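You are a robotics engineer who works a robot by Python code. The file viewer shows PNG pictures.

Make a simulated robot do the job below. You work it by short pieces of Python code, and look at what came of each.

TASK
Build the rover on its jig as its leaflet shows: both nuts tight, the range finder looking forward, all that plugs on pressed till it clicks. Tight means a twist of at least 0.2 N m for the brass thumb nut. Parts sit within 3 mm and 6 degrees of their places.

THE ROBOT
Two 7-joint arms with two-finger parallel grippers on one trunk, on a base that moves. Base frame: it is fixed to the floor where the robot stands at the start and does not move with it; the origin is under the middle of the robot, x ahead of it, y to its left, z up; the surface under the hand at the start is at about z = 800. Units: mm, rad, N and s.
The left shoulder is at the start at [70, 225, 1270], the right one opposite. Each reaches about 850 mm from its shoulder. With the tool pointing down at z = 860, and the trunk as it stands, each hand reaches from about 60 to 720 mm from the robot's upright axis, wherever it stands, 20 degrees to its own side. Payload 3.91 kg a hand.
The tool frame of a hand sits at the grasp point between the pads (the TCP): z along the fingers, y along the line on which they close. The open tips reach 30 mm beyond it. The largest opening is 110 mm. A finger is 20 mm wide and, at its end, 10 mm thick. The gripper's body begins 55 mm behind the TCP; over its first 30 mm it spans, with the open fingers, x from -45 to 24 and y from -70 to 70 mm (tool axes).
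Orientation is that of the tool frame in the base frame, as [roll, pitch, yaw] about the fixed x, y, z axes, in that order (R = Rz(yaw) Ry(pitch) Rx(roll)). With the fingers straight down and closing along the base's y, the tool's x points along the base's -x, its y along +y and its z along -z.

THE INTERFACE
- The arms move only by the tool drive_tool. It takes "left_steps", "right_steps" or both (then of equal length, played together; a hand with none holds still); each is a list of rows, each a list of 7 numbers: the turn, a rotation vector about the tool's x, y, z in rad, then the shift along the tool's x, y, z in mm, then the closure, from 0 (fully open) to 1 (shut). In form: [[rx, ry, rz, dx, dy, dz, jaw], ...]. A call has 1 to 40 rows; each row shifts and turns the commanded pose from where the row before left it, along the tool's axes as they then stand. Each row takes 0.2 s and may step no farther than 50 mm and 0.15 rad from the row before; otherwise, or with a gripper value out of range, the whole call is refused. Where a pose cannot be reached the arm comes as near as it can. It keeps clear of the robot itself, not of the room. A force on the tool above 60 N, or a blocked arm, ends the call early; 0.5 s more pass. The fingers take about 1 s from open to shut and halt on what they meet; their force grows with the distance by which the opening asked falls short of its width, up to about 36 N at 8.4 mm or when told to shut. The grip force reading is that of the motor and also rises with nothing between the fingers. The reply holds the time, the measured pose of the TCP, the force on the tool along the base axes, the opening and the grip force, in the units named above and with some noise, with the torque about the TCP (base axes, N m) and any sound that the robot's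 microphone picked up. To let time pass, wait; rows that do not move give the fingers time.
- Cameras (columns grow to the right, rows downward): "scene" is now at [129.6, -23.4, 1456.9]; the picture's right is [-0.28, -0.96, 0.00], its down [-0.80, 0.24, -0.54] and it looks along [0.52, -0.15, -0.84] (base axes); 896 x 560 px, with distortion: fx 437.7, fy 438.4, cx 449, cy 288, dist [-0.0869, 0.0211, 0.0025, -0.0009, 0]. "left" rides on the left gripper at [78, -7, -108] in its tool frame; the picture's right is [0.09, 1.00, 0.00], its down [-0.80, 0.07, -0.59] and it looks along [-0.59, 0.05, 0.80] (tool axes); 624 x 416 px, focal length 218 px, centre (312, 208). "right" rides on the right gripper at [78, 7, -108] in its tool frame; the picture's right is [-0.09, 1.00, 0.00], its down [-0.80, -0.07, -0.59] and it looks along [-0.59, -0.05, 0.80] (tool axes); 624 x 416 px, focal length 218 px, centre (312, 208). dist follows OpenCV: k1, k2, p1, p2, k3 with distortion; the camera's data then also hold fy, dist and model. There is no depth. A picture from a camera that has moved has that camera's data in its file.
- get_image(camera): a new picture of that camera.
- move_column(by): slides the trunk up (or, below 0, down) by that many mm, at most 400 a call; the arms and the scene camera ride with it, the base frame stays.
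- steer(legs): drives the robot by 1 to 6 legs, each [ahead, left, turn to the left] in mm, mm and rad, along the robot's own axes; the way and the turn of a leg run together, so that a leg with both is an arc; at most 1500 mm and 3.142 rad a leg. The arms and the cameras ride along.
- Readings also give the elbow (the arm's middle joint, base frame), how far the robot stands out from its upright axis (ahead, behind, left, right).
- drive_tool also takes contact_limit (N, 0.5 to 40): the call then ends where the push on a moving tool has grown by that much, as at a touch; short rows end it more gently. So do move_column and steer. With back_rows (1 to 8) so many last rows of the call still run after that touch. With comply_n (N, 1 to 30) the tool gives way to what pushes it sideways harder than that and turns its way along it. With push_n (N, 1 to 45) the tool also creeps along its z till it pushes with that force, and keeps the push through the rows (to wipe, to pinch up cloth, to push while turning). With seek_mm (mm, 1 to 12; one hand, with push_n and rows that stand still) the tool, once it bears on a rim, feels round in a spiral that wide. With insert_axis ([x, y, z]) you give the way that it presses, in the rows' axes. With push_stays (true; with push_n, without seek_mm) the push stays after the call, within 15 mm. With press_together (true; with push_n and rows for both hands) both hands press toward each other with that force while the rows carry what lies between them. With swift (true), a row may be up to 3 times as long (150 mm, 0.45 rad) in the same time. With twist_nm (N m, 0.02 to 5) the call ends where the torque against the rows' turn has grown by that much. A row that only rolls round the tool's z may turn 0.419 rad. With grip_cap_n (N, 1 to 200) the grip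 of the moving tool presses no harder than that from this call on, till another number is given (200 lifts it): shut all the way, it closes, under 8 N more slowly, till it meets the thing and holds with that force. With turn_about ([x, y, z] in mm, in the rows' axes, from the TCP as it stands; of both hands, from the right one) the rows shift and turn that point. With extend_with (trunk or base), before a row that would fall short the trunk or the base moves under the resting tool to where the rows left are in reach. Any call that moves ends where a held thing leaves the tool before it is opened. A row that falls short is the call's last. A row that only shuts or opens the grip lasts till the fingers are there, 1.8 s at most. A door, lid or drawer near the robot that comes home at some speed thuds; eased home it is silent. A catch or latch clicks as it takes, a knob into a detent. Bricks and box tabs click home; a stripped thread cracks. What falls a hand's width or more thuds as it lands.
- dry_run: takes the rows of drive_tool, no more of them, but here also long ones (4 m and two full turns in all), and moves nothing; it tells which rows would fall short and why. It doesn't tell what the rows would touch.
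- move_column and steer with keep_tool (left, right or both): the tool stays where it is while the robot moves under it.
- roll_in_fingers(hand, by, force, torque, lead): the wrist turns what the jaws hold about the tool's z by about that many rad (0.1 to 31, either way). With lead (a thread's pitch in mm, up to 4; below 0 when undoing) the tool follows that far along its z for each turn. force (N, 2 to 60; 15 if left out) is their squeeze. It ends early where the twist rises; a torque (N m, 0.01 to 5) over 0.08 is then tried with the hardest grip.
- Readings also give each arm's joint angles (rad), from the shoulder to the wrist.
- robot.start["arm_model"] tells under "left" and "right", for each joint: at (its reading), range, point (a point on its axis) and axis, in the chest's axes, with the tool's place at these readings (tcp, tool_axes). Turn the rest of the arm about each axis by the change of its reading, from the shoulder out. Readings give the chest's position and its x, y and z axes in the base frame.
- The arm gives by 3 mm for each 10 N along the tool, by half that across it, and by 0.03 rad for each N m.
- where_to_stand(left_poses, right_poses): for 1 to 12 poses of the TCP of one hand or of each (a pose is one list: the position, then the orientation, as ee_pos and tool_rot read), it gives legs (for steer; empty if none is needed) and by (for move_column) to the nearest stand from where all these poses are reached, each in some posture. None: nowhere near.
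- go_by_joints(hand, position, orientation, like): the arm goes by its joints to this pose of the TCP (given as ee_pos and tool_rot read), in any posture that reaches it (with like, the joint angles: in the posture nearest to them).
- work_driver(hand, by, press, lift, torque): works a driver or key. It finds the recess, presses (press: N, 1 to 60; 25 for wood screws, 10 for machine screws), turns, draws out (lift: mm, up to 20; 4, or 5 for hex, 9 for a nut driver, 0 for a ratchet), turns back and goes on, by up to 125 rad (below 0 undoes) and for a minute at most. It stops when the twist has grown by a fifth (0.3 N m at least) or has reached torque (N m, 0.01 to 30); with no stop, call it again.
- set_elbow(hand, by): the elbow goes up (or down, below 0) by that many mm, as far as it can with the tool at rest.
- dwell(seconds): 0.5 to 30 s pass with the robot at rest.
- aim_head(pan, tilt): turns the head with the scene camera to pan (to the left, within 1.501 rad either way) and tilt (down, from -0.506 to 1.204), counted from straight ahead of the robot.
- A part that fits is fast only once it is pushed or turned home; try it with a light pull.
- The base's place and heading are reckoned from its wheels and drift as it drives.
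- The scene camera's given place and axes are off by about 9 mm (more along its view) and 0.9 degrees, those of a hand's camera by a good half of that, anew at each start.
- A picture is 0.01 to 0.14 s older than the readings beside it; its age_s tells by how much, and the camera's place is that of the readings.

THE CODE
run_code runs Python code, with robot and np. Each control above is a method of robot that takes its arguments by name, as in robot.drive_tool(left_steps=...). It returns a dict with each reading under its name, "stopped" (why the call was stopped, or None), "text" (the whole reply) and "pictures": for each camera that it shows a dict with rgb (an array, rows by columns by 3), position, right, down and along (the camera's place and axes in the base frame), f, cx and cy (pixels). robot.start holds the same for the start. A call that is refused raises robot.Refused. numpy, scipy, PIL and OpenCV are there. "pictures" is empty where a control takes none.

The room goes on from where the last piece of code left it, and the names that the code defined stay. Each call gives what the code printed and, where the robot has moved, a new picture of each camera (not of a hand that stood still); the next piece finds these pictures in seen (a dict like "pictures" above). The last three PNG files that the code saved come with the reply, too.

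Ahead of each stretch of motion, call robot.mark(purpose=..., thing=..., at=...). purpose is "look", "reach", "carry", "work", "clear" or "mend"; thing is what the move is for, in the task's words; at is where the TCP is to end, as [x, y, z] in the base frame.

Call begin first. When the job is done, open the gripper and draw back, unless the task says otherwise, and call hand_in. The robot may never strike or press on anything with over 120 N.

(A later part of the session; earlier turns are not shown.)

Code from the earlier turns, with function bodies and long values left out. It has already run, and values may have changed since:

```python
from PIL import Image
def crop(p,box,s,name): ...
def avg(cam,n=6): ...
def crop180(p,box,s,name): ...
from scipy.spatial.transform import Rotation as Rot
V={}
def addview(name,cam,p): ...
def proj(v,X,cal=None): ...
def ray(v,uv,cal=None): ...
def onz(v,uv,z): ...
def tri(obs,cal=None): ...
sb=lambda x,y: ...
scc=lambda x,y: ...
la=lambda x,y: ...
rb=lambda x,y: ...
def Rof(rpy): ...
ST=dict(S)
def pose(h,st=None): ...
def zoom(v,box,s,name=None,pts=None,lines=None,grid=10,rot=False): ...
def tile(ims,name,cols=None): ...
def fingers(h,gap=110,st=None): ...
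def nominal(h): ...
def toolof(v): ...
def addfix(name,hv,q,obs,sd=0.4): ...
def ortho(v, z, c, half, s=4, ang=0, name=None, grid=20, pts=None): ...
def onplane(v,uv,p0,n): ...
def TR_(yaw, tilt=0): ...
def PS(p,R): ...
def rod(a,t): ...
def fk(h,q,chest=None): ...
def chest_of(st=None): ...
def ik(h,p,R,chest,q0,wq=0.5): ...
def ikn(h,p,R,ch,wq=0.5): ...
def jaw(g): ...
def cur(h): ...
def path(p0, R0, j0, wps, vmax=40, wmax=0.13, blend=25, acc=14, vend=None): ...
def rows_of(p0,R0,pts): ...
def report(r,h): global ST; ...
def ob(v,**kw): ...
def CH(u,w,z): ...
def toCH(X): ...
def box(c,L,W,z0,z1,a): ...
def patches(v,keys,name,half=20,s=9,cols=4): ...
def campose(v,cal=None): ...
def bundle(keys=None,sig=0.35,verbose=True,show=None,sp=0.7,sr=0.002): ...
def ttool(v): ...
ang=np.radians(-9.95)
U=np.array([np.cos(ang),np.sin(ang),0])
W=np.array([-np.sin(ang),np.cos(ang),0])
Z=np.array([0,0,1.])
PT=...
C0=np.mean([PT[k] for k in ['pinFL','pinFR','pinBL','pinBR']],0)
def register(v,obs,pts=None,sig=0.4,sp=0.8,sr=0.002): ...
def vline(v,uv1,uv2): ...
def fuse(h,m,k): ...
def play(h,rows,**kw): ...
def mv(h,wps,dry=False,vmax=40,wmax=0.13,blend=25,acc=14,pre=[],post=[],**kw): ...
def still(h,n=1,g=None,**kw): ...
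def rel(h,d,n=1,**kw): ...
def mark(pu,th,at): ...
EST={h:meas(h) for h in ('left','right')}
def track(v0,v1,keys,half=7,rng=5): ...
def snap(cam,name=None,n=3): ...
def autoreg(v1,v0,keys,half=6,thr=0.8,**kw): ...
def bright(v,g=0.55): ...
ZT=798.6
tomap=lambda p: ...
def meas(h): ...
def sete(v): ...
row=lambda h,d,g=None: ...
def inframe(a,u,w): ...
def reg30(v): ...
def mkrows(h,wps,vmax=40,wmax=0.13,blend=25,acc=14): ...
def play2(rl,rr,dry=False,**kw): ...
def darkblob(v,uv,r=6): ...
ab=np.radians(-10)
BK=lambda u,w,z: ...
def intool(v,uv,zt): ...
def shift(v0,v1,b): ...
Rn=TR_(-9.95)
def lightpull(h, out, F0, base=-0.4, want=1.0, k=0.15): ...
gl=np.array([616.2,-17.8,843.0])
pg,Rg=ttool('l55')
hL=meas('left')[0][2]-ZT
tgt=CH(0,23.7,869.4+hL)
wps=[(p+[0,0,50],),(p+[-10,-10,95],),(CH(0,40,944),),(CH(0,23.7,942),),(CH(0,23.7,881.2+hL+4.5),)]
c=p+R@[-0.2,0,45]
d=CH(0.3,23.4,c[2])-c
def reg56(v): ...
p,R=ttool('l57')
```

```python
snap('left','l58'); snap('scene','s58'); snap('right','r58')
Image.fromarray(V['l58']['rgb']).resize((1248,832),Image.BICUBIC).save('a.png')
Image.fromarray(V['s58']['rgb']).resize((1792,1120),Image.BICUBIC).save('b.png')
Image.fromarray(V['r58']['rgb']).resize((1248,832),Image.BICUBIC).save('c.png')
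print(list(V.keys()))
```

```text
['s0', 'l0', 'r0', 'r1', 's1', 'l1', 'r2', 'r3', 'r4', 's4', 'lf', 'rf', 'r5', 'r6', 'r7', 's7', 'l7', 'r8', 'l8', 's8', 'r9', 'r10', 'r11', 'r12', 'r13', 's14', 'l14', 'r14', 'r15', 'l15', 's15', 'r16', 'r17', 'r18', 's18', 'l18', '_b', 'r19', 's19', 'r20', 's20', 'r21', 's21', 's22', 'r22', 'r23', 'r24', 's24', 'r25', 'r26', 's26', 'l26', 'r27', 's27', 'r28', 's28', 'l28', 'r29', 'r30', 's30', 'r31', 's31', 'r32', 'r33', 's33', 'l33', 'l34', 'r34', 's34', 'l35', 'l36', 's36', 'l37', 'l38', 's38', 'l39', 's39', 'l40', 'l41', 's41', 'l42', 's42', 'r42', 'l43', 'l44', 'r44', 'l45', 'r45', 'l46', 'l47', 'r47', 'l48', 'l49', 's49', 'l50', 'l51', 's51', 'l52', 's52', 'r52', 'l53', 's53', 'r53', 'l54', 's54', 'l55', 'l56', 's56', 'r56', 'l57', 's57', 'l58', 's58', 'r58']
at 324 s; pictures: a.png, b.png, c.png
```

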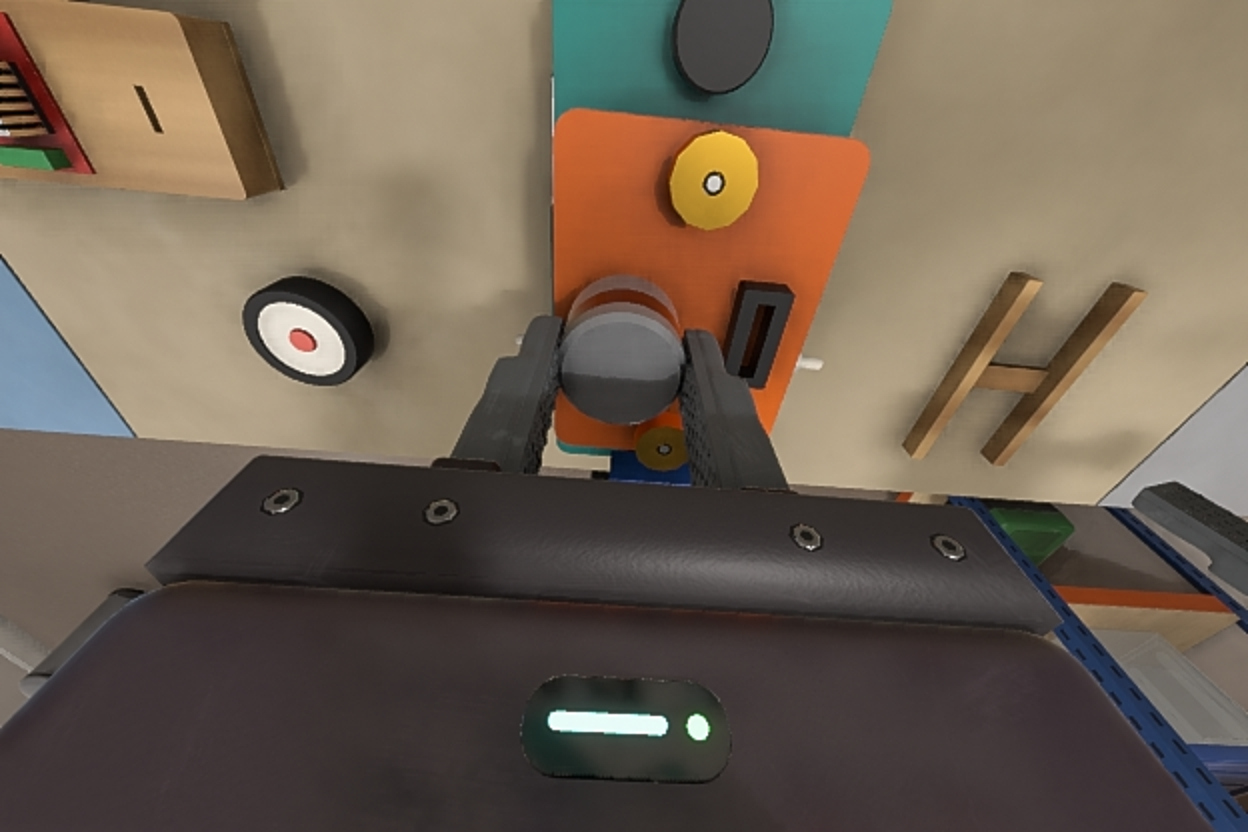

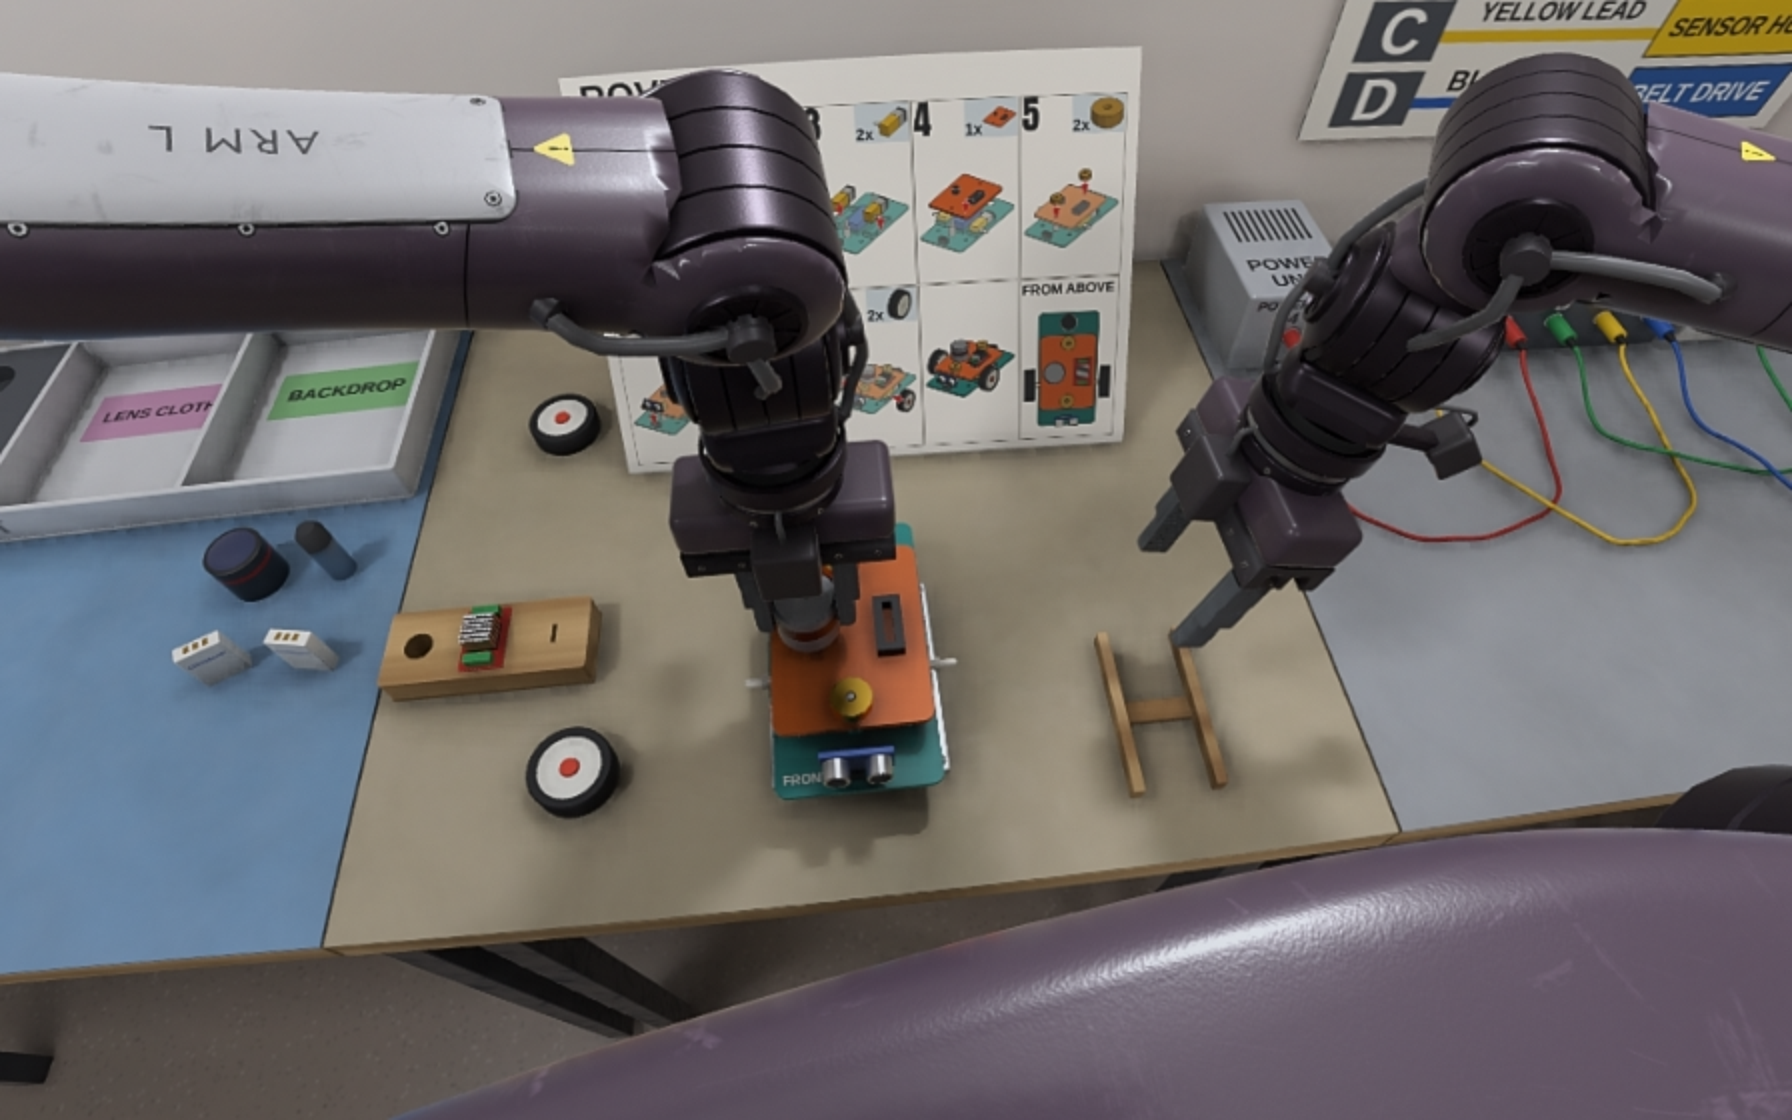

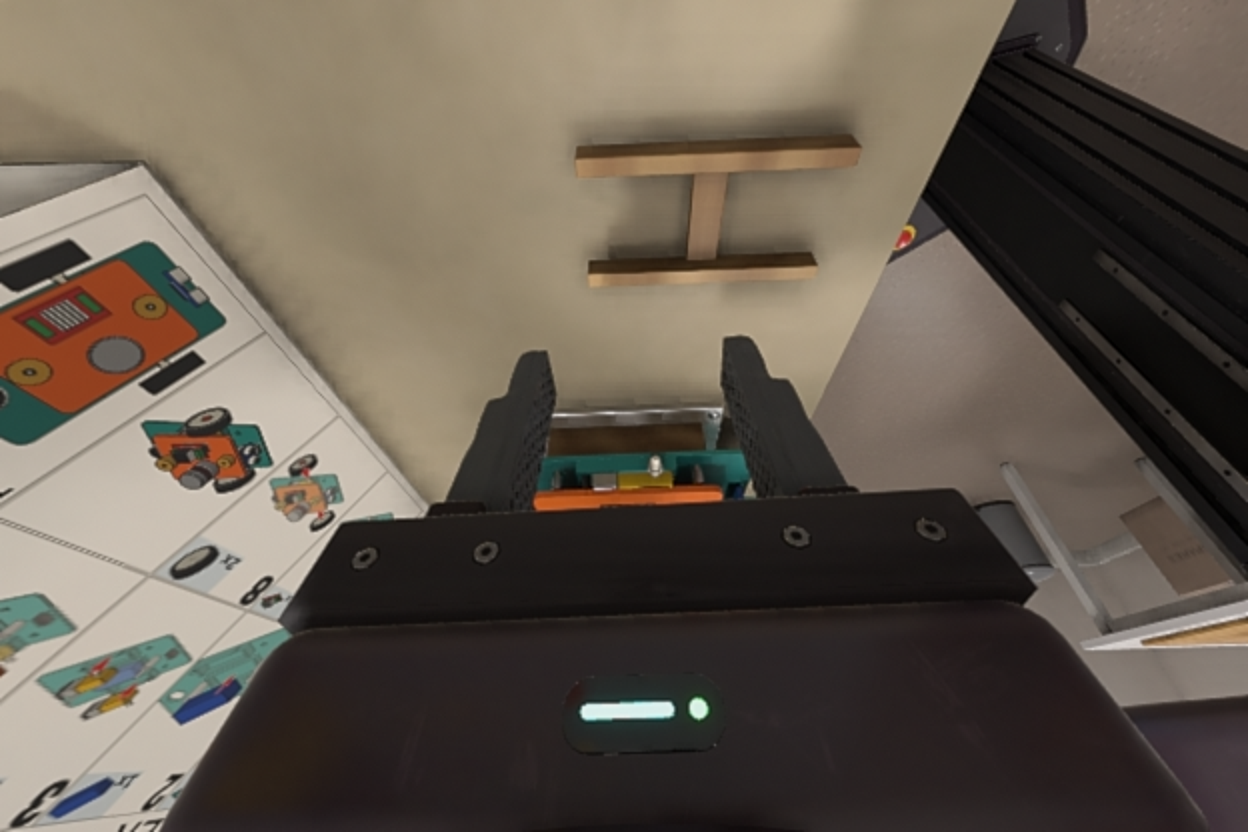

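```python
mark('carry','scanner',CH(-0.5,23.2,914.5))
EST['left']=meas('left'); print(toCH(EST['left'][0]))
rows=[row('left',-1.2*U+0.4*W+0.7*Z),row('left',[0,0,0])]+[row('left',-1.5*Z)]*10
r=play('left',rows,contact_limit=10); print(r['text'])
EST['left']=meas('left'); print(toCH(EST['left'][0]))
snap('left','l59'); reg56('l59')
```

```text
[  0.7   21.21 927.68]
t 326.6 stop None | tcp [ 537.7 -109.3  914.7] rpy [-179.7   -0.1  -10.1] read [538.1, -108.4, 914.7] F [0.2, 2.7, 5.1] T [0.18, 0.08, -0.04] gap 38.3 35.9 q [1.918, 0.12, -1.925, 1.772, -1.204, 0.272, -0.113] ["left joints allow a turn about the tool's z of: [3.142, -3.142]", 'heard: snap']
t: 326.6
left_ee_pos: [538.1, -108.4, 914.7]
left_tool_rot: [-3.135, -0.002, -0.174]
left_wrist_force: [0.2, 2.7, 5.1]
left_ft_torque: [0.18, 0.08, -0.04]
left_finger_gap: 38.3
left_grasp_force: 35.9
left_joint angles: [1.918, 0.12, -1.925, 1.772, -1.204, 0.272, -0.113]
left_elbow: [484.2, 160.6, 1271.9]
right_ee_pos: [491.1, -338.6, 926.8]
right_tool_rot: [-3.138, 0.266, -1.701]
right_wrist_force: [0.4, -0.1, 0.9]
right_ft_torque: [0.01, 0.03, -0.03]
right_finger_gap: 60.4
right_grasp_force: 0.2
right_joint angles: [2.009, 1.41, -2.002, 2.288, -1.297, 0.187, 1.03]
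right_elbow: [269.0, -604.3, 1197.9]
left joints allow a turn about the tool's z of: [3.142, -3.142]
trunk travel left (down, up): [-672.0, 268.0]
robot x, y, heading: [129.3, -86.9, 0.007]
stands out: [509.0, 265.0, 305.0, 590.0]
chest position: [134.4, -86.5, 1175.6]
chest axes: [[1.0, 0.0082, -0.0033], [-0.0082, 1.0, 0.0012], [0.0033, -0.0012, 1.0]]
head pan, tilt: [-0.288, 0.991]
heard: snap
[ -1.24  21.86 915.19]
l59 e [-0.02  0.01 -0.05] [ 1.48 -0.33 -0.17] res [0.5 0.3 0.8 0.4] tool in CH [ -1.35  23.28 914.51] [-179.71   -0.05  -10.15]
[ -1.5   23.51 869.51]
at 327 s; pictures: scene, left
```

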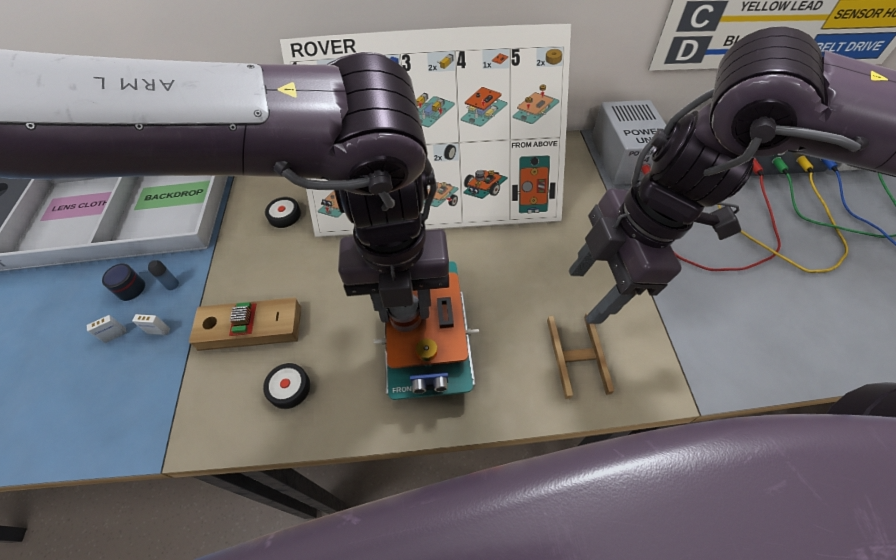

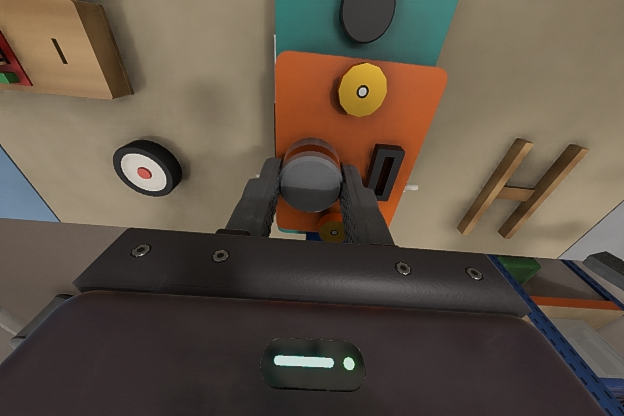

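```python
mark('work','scanner',CH(-1.3,23.2,915))
r=play('left',[row('left',0.7*Z)]+[row('left',[0,0,0])]*3)
print(r['left_wrist_force'])
# driver location from earlier views
for k in ('l54','l55','l56','l53','l52'):
    print(k, proj(k,BK(1,26.5,846.7)), ttool(k)[0])
```

```text
t 327.5 stop None | tcp [ 537.8 -109.4  914.7] rpy [-179.7   -0.   -10.1] read [538.1, -108.4, 914.7] F [0.6, 2.8, 3.0] T [0.16, 0.0, -0.04] gap 38.3 36.1 q [1.918, 0.12, -1.925, 1.772, -1.204, 0.272, -0.113] ["left joints allow a turn about the tool's z of: [3.142, -3.142]"]
[0.6, 2.8, 3.0]
l54 [103.54 173.85] [616.18 -17.64 869.58]
l55 [ 64.22 196.  ] [615.28 -18.49 843.48]
l56 [-22.83  44.28] [ 540.16 -106.73  929.56]
l53 [-57.62 194.19] [ 624.87 -148.98  874.73]
l52 [ -5.68 177.35] [ 626.97 -147.81  902.84]
at 328 s; pictures: scene
```

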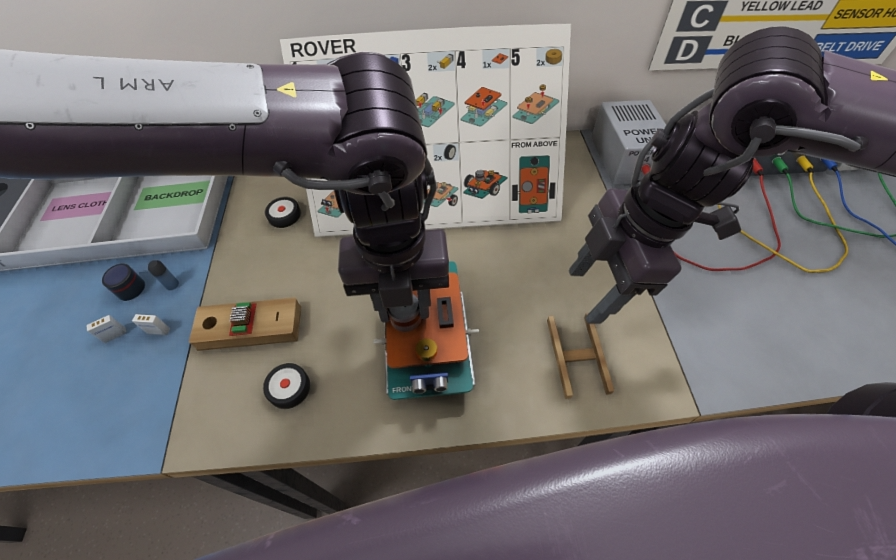

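```python
r=play('left',[row('left',0.75*Z)]*2+[row('left',[0,0,0])]*3)
print(r['left_wrist_force'])
ims=[]
for k in V:
    if k[0]=='l' and k[1:].isdigit() and int(k[1:])>=40:
        uv=proj(k,BK(1,26.5,846.7)); 
        if 30<uv[0]<594 and 20<uv[1]<230: print(k,uv,ttool(k)[0],V[k].get('e'))
```

```text
t 328.8 stop None | tcp [ 537.8 -109.3  914.7] rpy [-179.7   -0.   -10.1] read [538.1, -108.3, 914.7] F [-1.1, -0.3, -2.5] T [0.15, 0.06, 0.01] gap 38.3 35.8 q [1.918, 0.124, -1.925, 1.775, -1.203, 0.272, -0.115] ["left joints allow a turn about the tool's z of: [3.142, -3.142]"]
[-1.1, -0.3, -2.5]
l40 [320.93  95.33] [621.31  65.32 861.08] [ 0.   -0.   -0.    1.65 -0.64  0.92]
l41 [319.71  87.18] [621.48  65.45 887.29] [ 0.   -0.   -0.    0.74 -2.33 -0.24]
l49 [381.99 171.09] [635.3  166.02 884.63] [ 0.    0.   -0.    1.43 -1.19 -0.13]
l50 [388.87 195.61] [638.37 163.84 858.07] [-0.   -0.   -0.    0.46 -1.24  0.97]
l51 [376.17 172.41] [638.82 163.16 889.51] [-0.   -0.   -0.    0.63 -0.33  0.67]
l54 [103.54 173.85] [616.18 -17.64 869.58] [-0.    0.   -0.    1.78 -2.15  1.08]
l55 [ 64.22 196.  ] [615.28 -18.49 843.48] [-0.    0.   -0.    1.67 -1.32  0.43]
at 329 s; pictures: scene
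```

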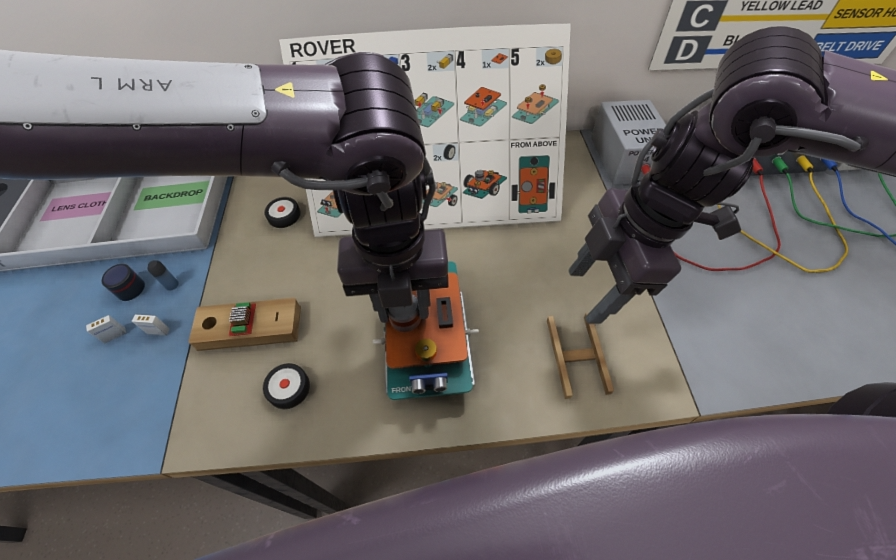

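```python
ims=[ortho(k,846.7,BK(1,26.5,0),(35,30),8,np.radians(-10),grid=5) for k in ('l40','l41','l49')]
tile(ims,'a.png')
ims=[ortho(k,826.5,BK(1,26.5,0),(35,30),8,np.radians(-10),grid=5) for k in ('l40','l41','l49')]
tile(ims,'b.png')
ims=[]
for k in ('l54','l55','l49','s58'):
    uv=proj(k,BK(1,26.5,836)); hh=55 if k[0]=='l' else 30
    ims.append(zoom(k,(uv[0]-hh,uv[1]-hh,uv[0]+hh,uv[1]+hh),240/hh))
tile(ims,'c.png')
```

```text
at 329 s; pictures: a.png, b.png, c.png
```

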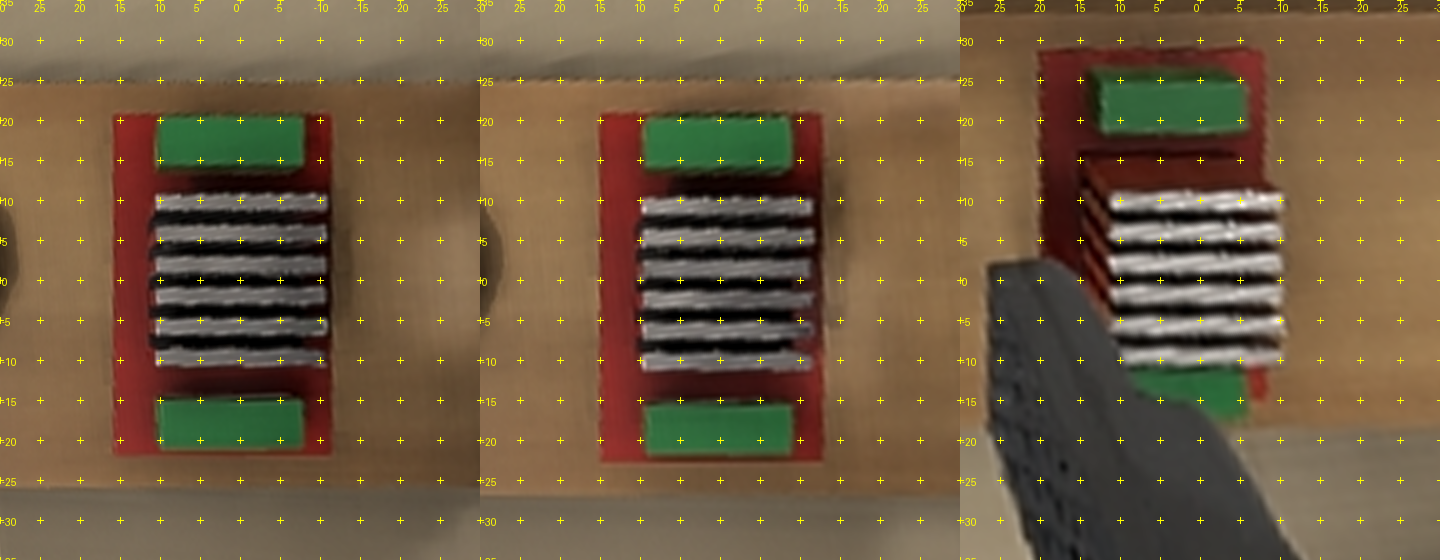

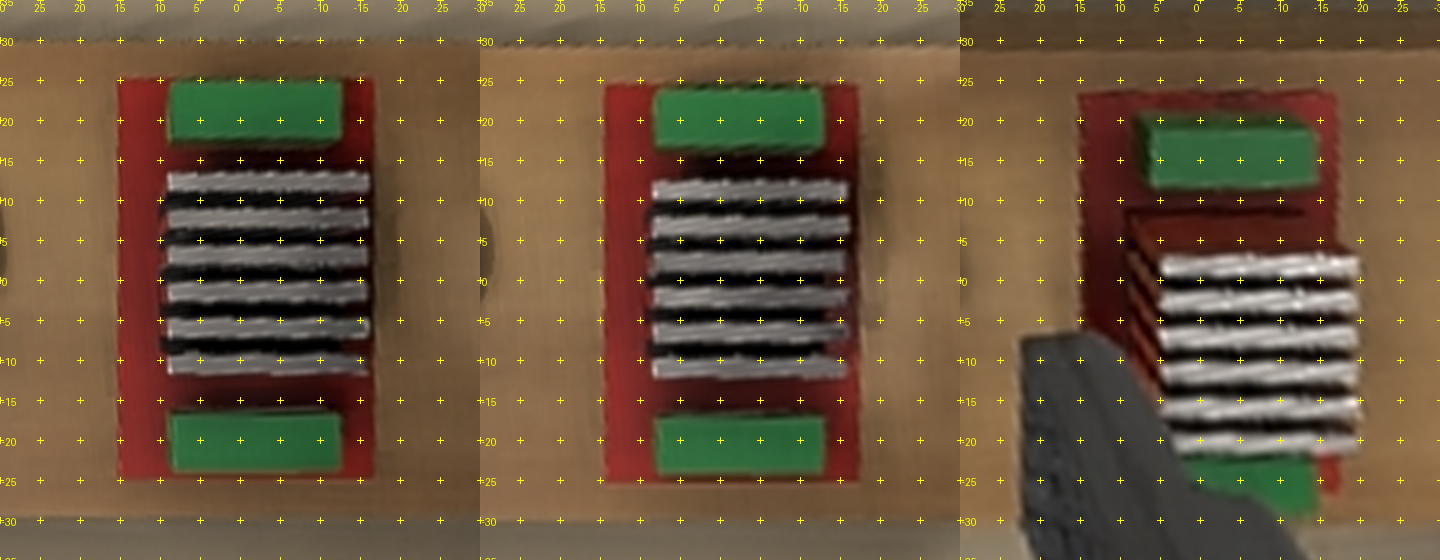

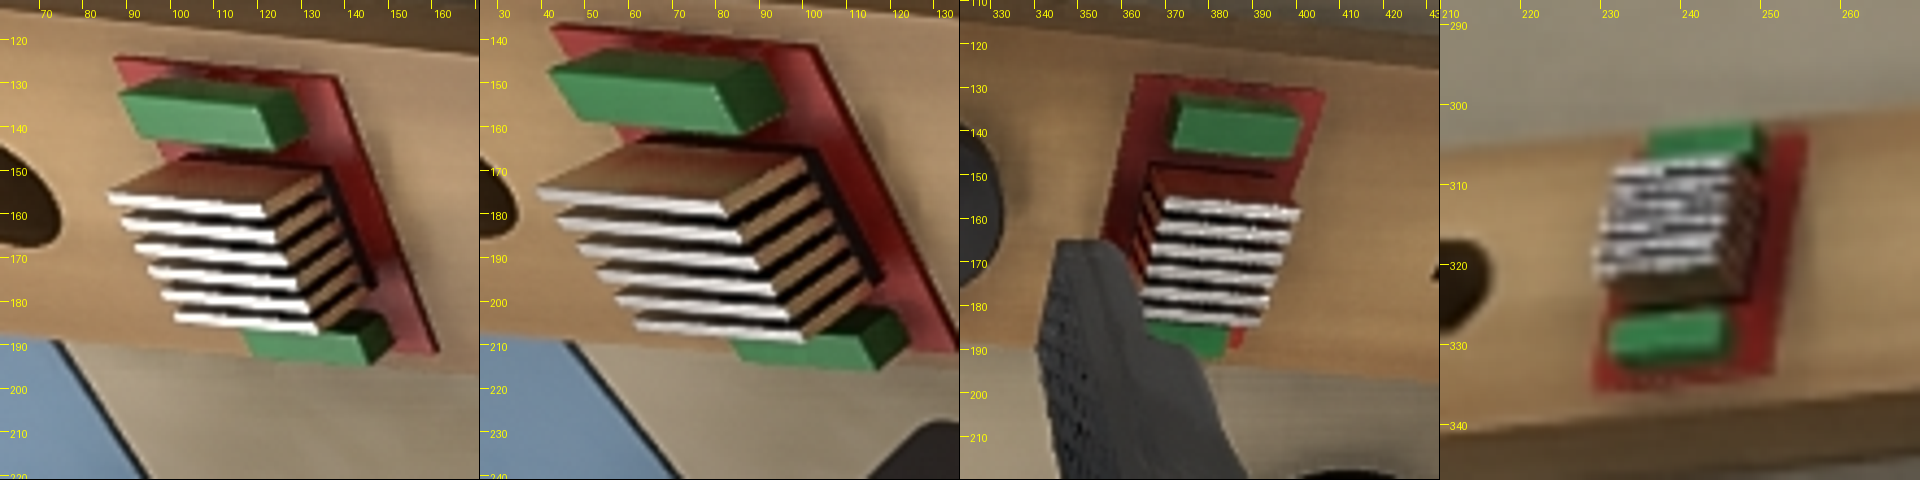

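```python
EST['left']=meas('left'); p0=EST['left'][0]
mark('clear','scanner',p0+35*Z)
play('left',[row('left',-0.7*Z,46),row('left',[0,0,0],46),row('left',[0,0,0],46)])
DRV=BK(0.8,25.9,846.7)
mark('reach','motor driver',[DRV[0],DRV[1],864.3])
p0=EST['left'][0]
wps=[(p0+38*Z,Rn,46),(np.array([DRV[0]-8,DRV[1]-25,935]),Rn,40),(np.array([DRV[0],DRV[1],888]),Rn,40)]
print(robot.dwell(seconds=0.5)['left_finger_gap'] if False else '')
if mv('left',wps,dry=True):
    mv('left',wps,blend=12)
    snap('left','l60')
    tile([ortho('l60',z,DRV,(35,30),8,np.radians(-10),grid=5) for z in (846.7,826.5)],'a.png')
    p,R=ttool('l60'); print(p,p-DRV, EST['left'][0])
```

```text
t 329.7 stop None | tcp [ 539.5 -109.1  913.2] rpy [-179.6    0.   -10.1] read [537.7, -110.0, 912.5] F [-0.4, 0.0, -0.6] T [0.02, -0.01, 0.01] gap 45.3 0.1 q [1.915, 0.12, -1.927, 1.768, -1.203, 0.271, -0.117] ["left joints allow a turn about the tool's z of: [3.142, -3.142]"]

11 every row is in reach
t 333.0 stop None | tcp [627.9 114.9 888. ] rpy [179.7  -0.3  -9.6] read [629.4, 115.1, 886.0] F [-0.3, 0.8, -0.8] T [0.01, -0.01, -0.03] gap 39.5 0.1 q [1.963, 0.635, -2.196, 1.728, -1.134, 0.248, -0.696] ["left joints allow a turn about the tool's z of: [2.443, -3.84]"]
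[630.29 114.39 887.83] [ 0.01 -0.97 41.13] [630.29 114.39 887.83]
at 333 s; pictures: scene, left, a.png
```

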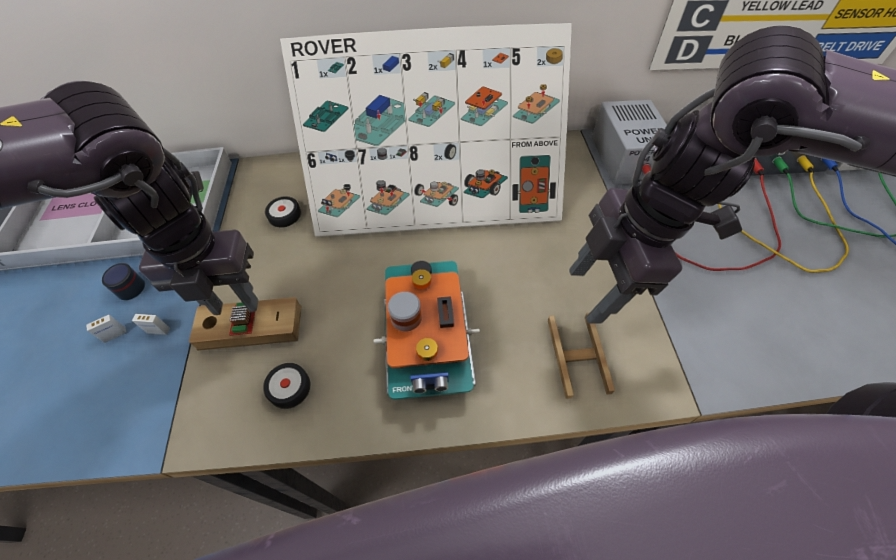

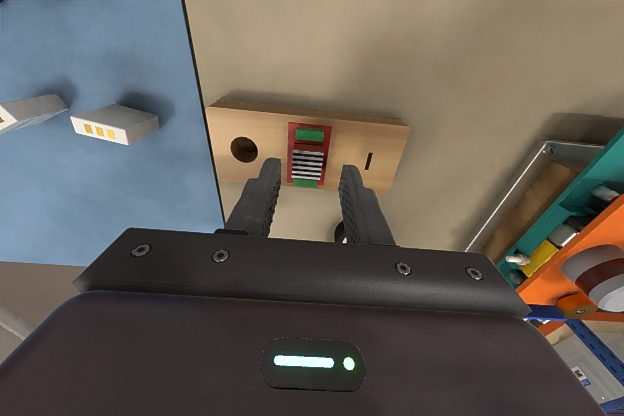

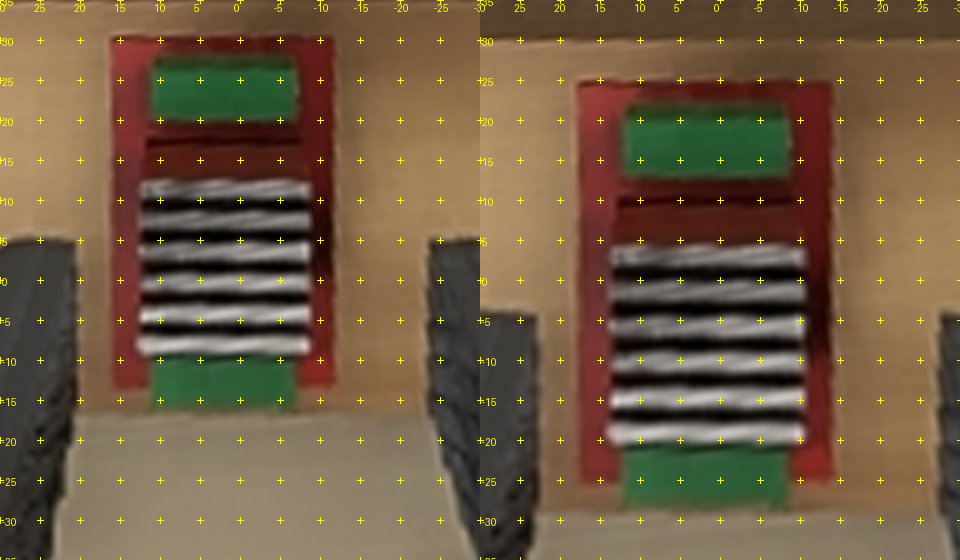

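```python
p,R=ttool('l60'); Ub=np.array([np.cos(np.radians(-10)),np.sin(np.radians(-10)),0]); Wb=np.cross(Z,Ub)
print(np.degrees(Rot.from_matrix(R).as_euler('xyz')))
tgt=np.array([DRV[0],DRV[1],862])+1.6*Wb
mv('left',[(tgt,Rn,32)],vmax=15)
snap('left','l61')
tile([ortho('l61',z,DRV,(35,30),8,np.radians(-10),grid=5) for z in (843.2,826.5)],'a.png')
p,R=ttool('l61'); print(p,(p-DRV)@Ub,(p-DRV)@Wb,np.degrees(Rot.from_matrix(R).as_euler('xyz')))
```

```text
[179.8   -0.22  -9.82]
t 334.2 stop None | tcp [627.8 118.2 861.5] rpy [179.8  -0.   -9.7] read [628.2, 119.2, 860.8] F [0.2, -0.1, 0.4] T [0.01, 0.01, 0.05] gap 32.6 0.2 q [1.906, 0.63, -2.213, 1.703, -1.094, 0.209, -0.71] ["left joints allow a turn about the tool's z of: [2.443, -3.84]"]
[630.24 116.71 861.88] -0.27433548327437685 1.3111698544888142 [179.87  -0.03  -9.84]
at 334 s; pictures: scene, left, a.png
```

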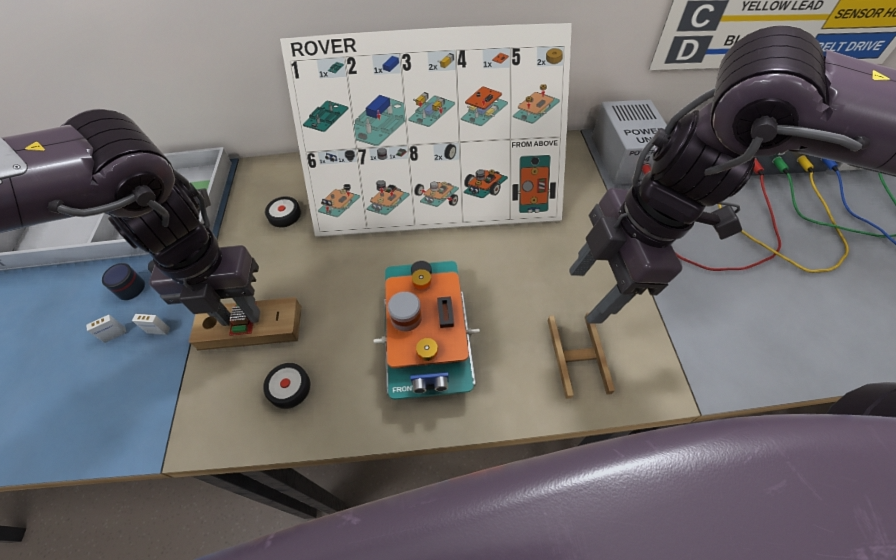

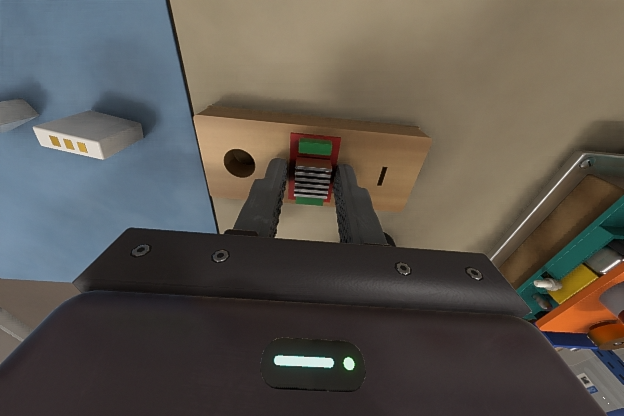

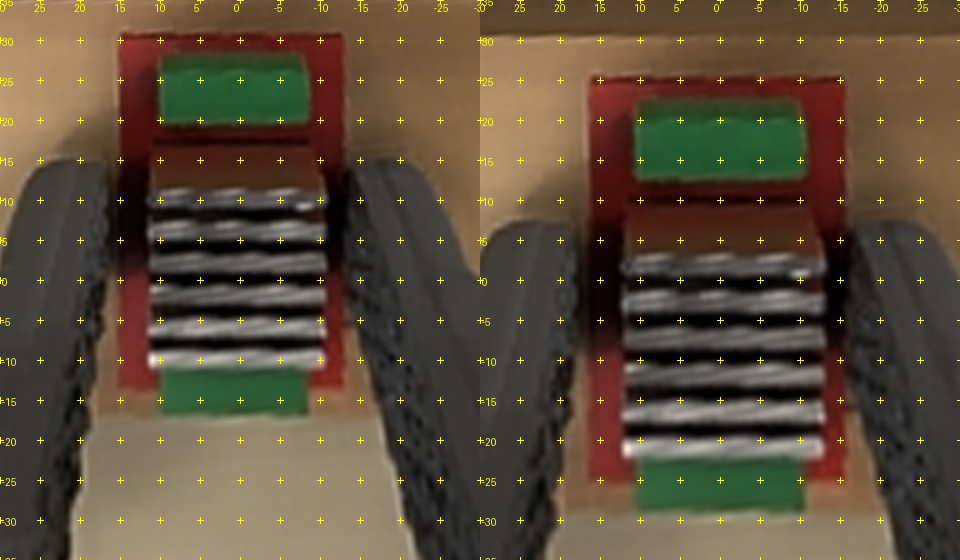

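```python
r=play('left',[row('left',-0.8*Wb,0)]+[row('left',[0,0,0],0)]*3)
snap('left','l62')
tile([ortho('l62',z,DRV,(35,30),8,np.radians(-10),grid=5) for z in (843.2,826.5)],'a.png')
p,R=ttool('l62'); print(p,(p-DRV)@Ub,(p-DRV)@Wb,np.degrees(Rot.from_matrix(R).as_euler('xyz')))
tile([ortho(k,881.2,CH(0.4,-26.9,0),(30,20),10,ang,grid=5) for k in ('l56','l57','l59')],'b.png')
```

```text
t 335.6 stop None | tcp [627.2 117.7 861.7] rpy [179.9  -0.1  -9.7] read [627.3, 118.2, 860.5] F [-0.7, -0.5, 0.2] T [0.03, 0.02, -0.03] gap 20.5 36.0 q [1.906, 0.627, -2.211, 1.698, -1.096, 0.213, -0.71] ["left joints allow a turn about the tool's z of: [2.443, -3.84]"]
[629.69 115.79 861.78] -0.6590322317415909 0.31059874400281257 [179.88  -0.08  -9.81]
at 336 s; pictures: scene, left, a.png, b.png
```

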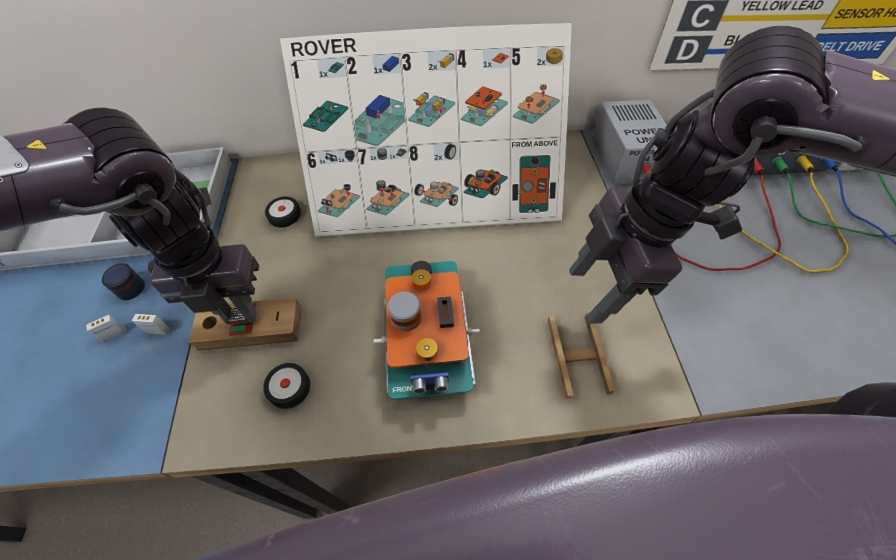

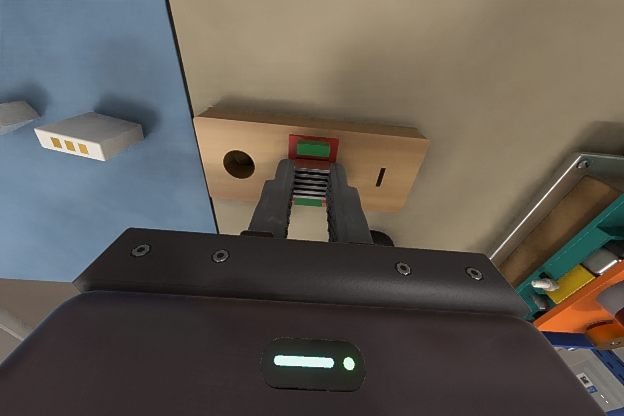

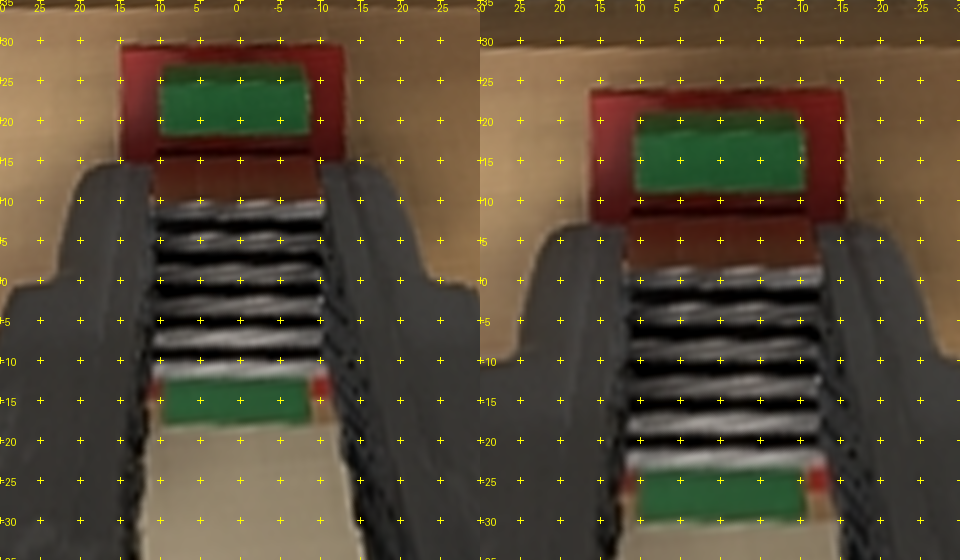

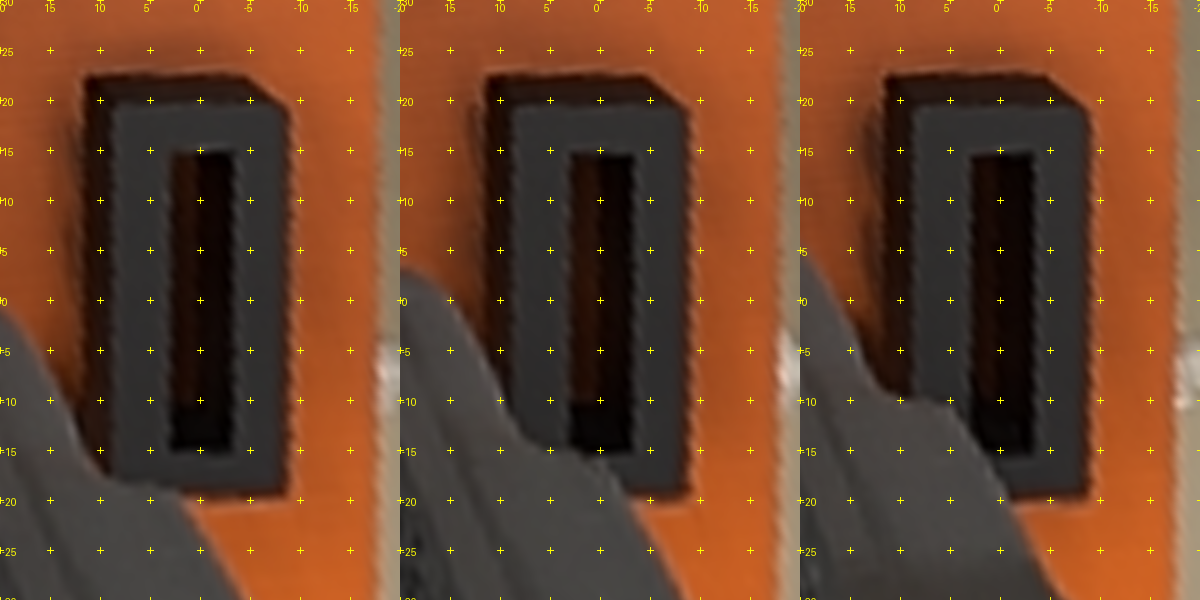

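```python
mark('carry','motor driver',CH(0.6,-27,918.2))
p0=EST['left'][0]
rel('left',[0,0,16],2,contact_limit=8)
p0=EST['left'][0]
wps=[(p0+15*Z,Rn,0),(CH(12,100,965),Rn,0),(CH(0.6,-27,965),Rn,0),(CH(0.6,-27,934),Rn,0)]
if p0[2]>874 and mv('left',wps,dry=True):
    mv('left',wps,blend=12)
    snap('left','l63'); snap('scene','s63')
    v='l63'; sete(v)
    print(track('l56',v,['studB'],10),track('l56',v,['studF'],5),track('l56',v,['_w'],12))
    print(toCH(ttool(v)[0]))
    uv=proj('s63',CH(0,-27,885)); zoom('s63',(uv[0]-50,uv[1]-50,uv[0]+50,uv[1]+50),8,'a.png')
```

```text
t 336.8 stop None | tcp [626.6 117.6 877.1] rpy [179.6   0.   -9.6] read [626.9, 119.2, 877.7] F [-0.1, -0.8, -0.2] T [0.02, -0.02, -0.01] gap 20.5 36.1 q [1.939, 0.639, -2.199, 1.716, -1.127, 0.232, -0.709] ["left joints allow a turn about the tool's z of: [2.443, -3.84]"]
12 every row is in reach
t 339.7 stop None | tcp [ 530.8 -157.9  930.2] rpy [180.    0.1 -10.2] read [531.0, -157.7, 930.6] F [0.2, -0.3, -0.3] T [0.04, 0.0, -0.01] gap 20.5 36.0 q [1.97, -0.024, -1.913, 1.674, -1.18, 0.361, -0.054] ["left joints allow a turn about the tool's z of: [2.967, -3.142]"]
{'studB': (array([-0.25, -1.25,  0.  ]), 0.9)} {'studF': (array([-3.5 ,  4.25,  0.  ]), 0.4)} {'_w': (array([-0.25,  0.  ,  0.  ]), 0.98)}
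[  0.47 -27.19 932.91]
at 340 s; pictures: scene, left, a.png
```

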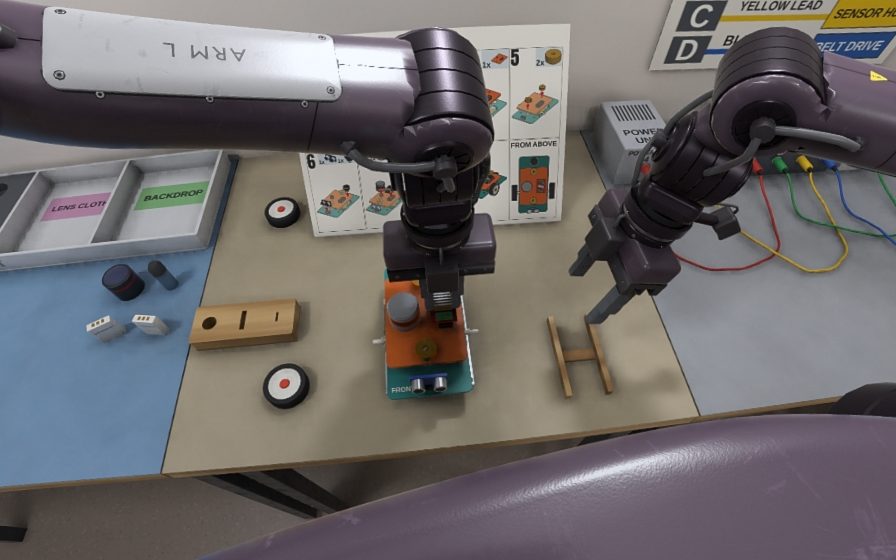

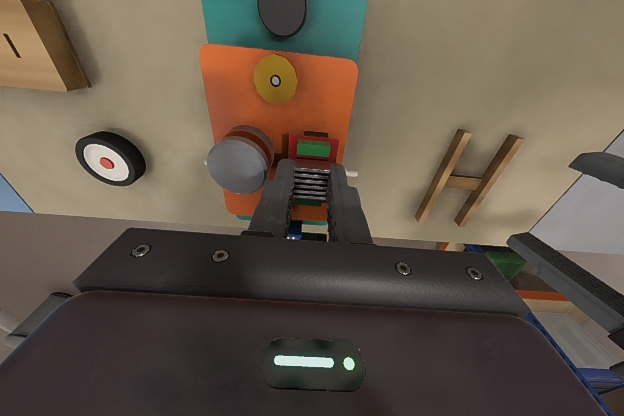

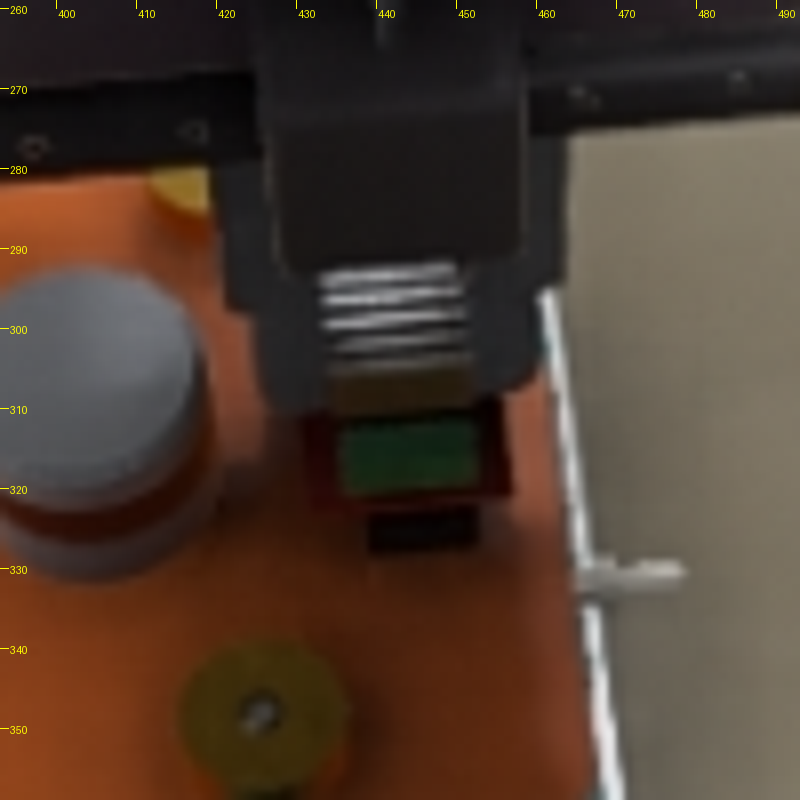

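```python
v='l63'; sete(v)
o=ortho('l56',869.4,CH(0,0,0),(80,60),6,ang,grid=10); o2=ortho(v,869.4,CH(0,0,0),(80,60),6,ang,grid=10); tile([o,o2],'a.png')
PT['dcL']=CH(64,44,869.4); PT['dcR']=CH(64,-44,869.4)
t=track('l56',v,['studB','dcL','dcR'],9); t.update(track('l56',v,['_w'],12)); print(t)
register(v,{k:tuple(proj(v,PT[k]+d)) for k,(d,m) in t.items()},sp=1.3)
p,R=ttool(v); print(toCH(p+R@[-0.45,0,47]))
tile([ortho(v,869.4,CH(0.4,-26.9,0),(35,25),10,ang,grid=5),ortho(v,p[2]-35.3,CH(0.4,-26.9,0),(35,25),10,ang,grid=5),ortho('l56',869.4,CH(0.4,-26.9,0),(35,25),10,ang,grid=5)],'b.png')
```

```text
{'studB': (array([-0.25, -1.25,  0.  ]), 0.94), 'dcL': (array([ 0., -1.,  0.]), 0.71), 'dcR': (array([ 0., -2.,  0.]), 0.92), '_w': (array([-0.25,  0.  ,  0.  ]), 0.98)}
l63 e [ 0.02 -0.01  0.03] [ 1.44 -0.22  1.24] res [0.3 0.2 0.4 0.2] tool in CH [  0.23 -25.63 931.42] [179.98   0.12 -10.18]
[ -0.32 -25.64 884.42]
at 340 s; pictures: a.png, b.png
```

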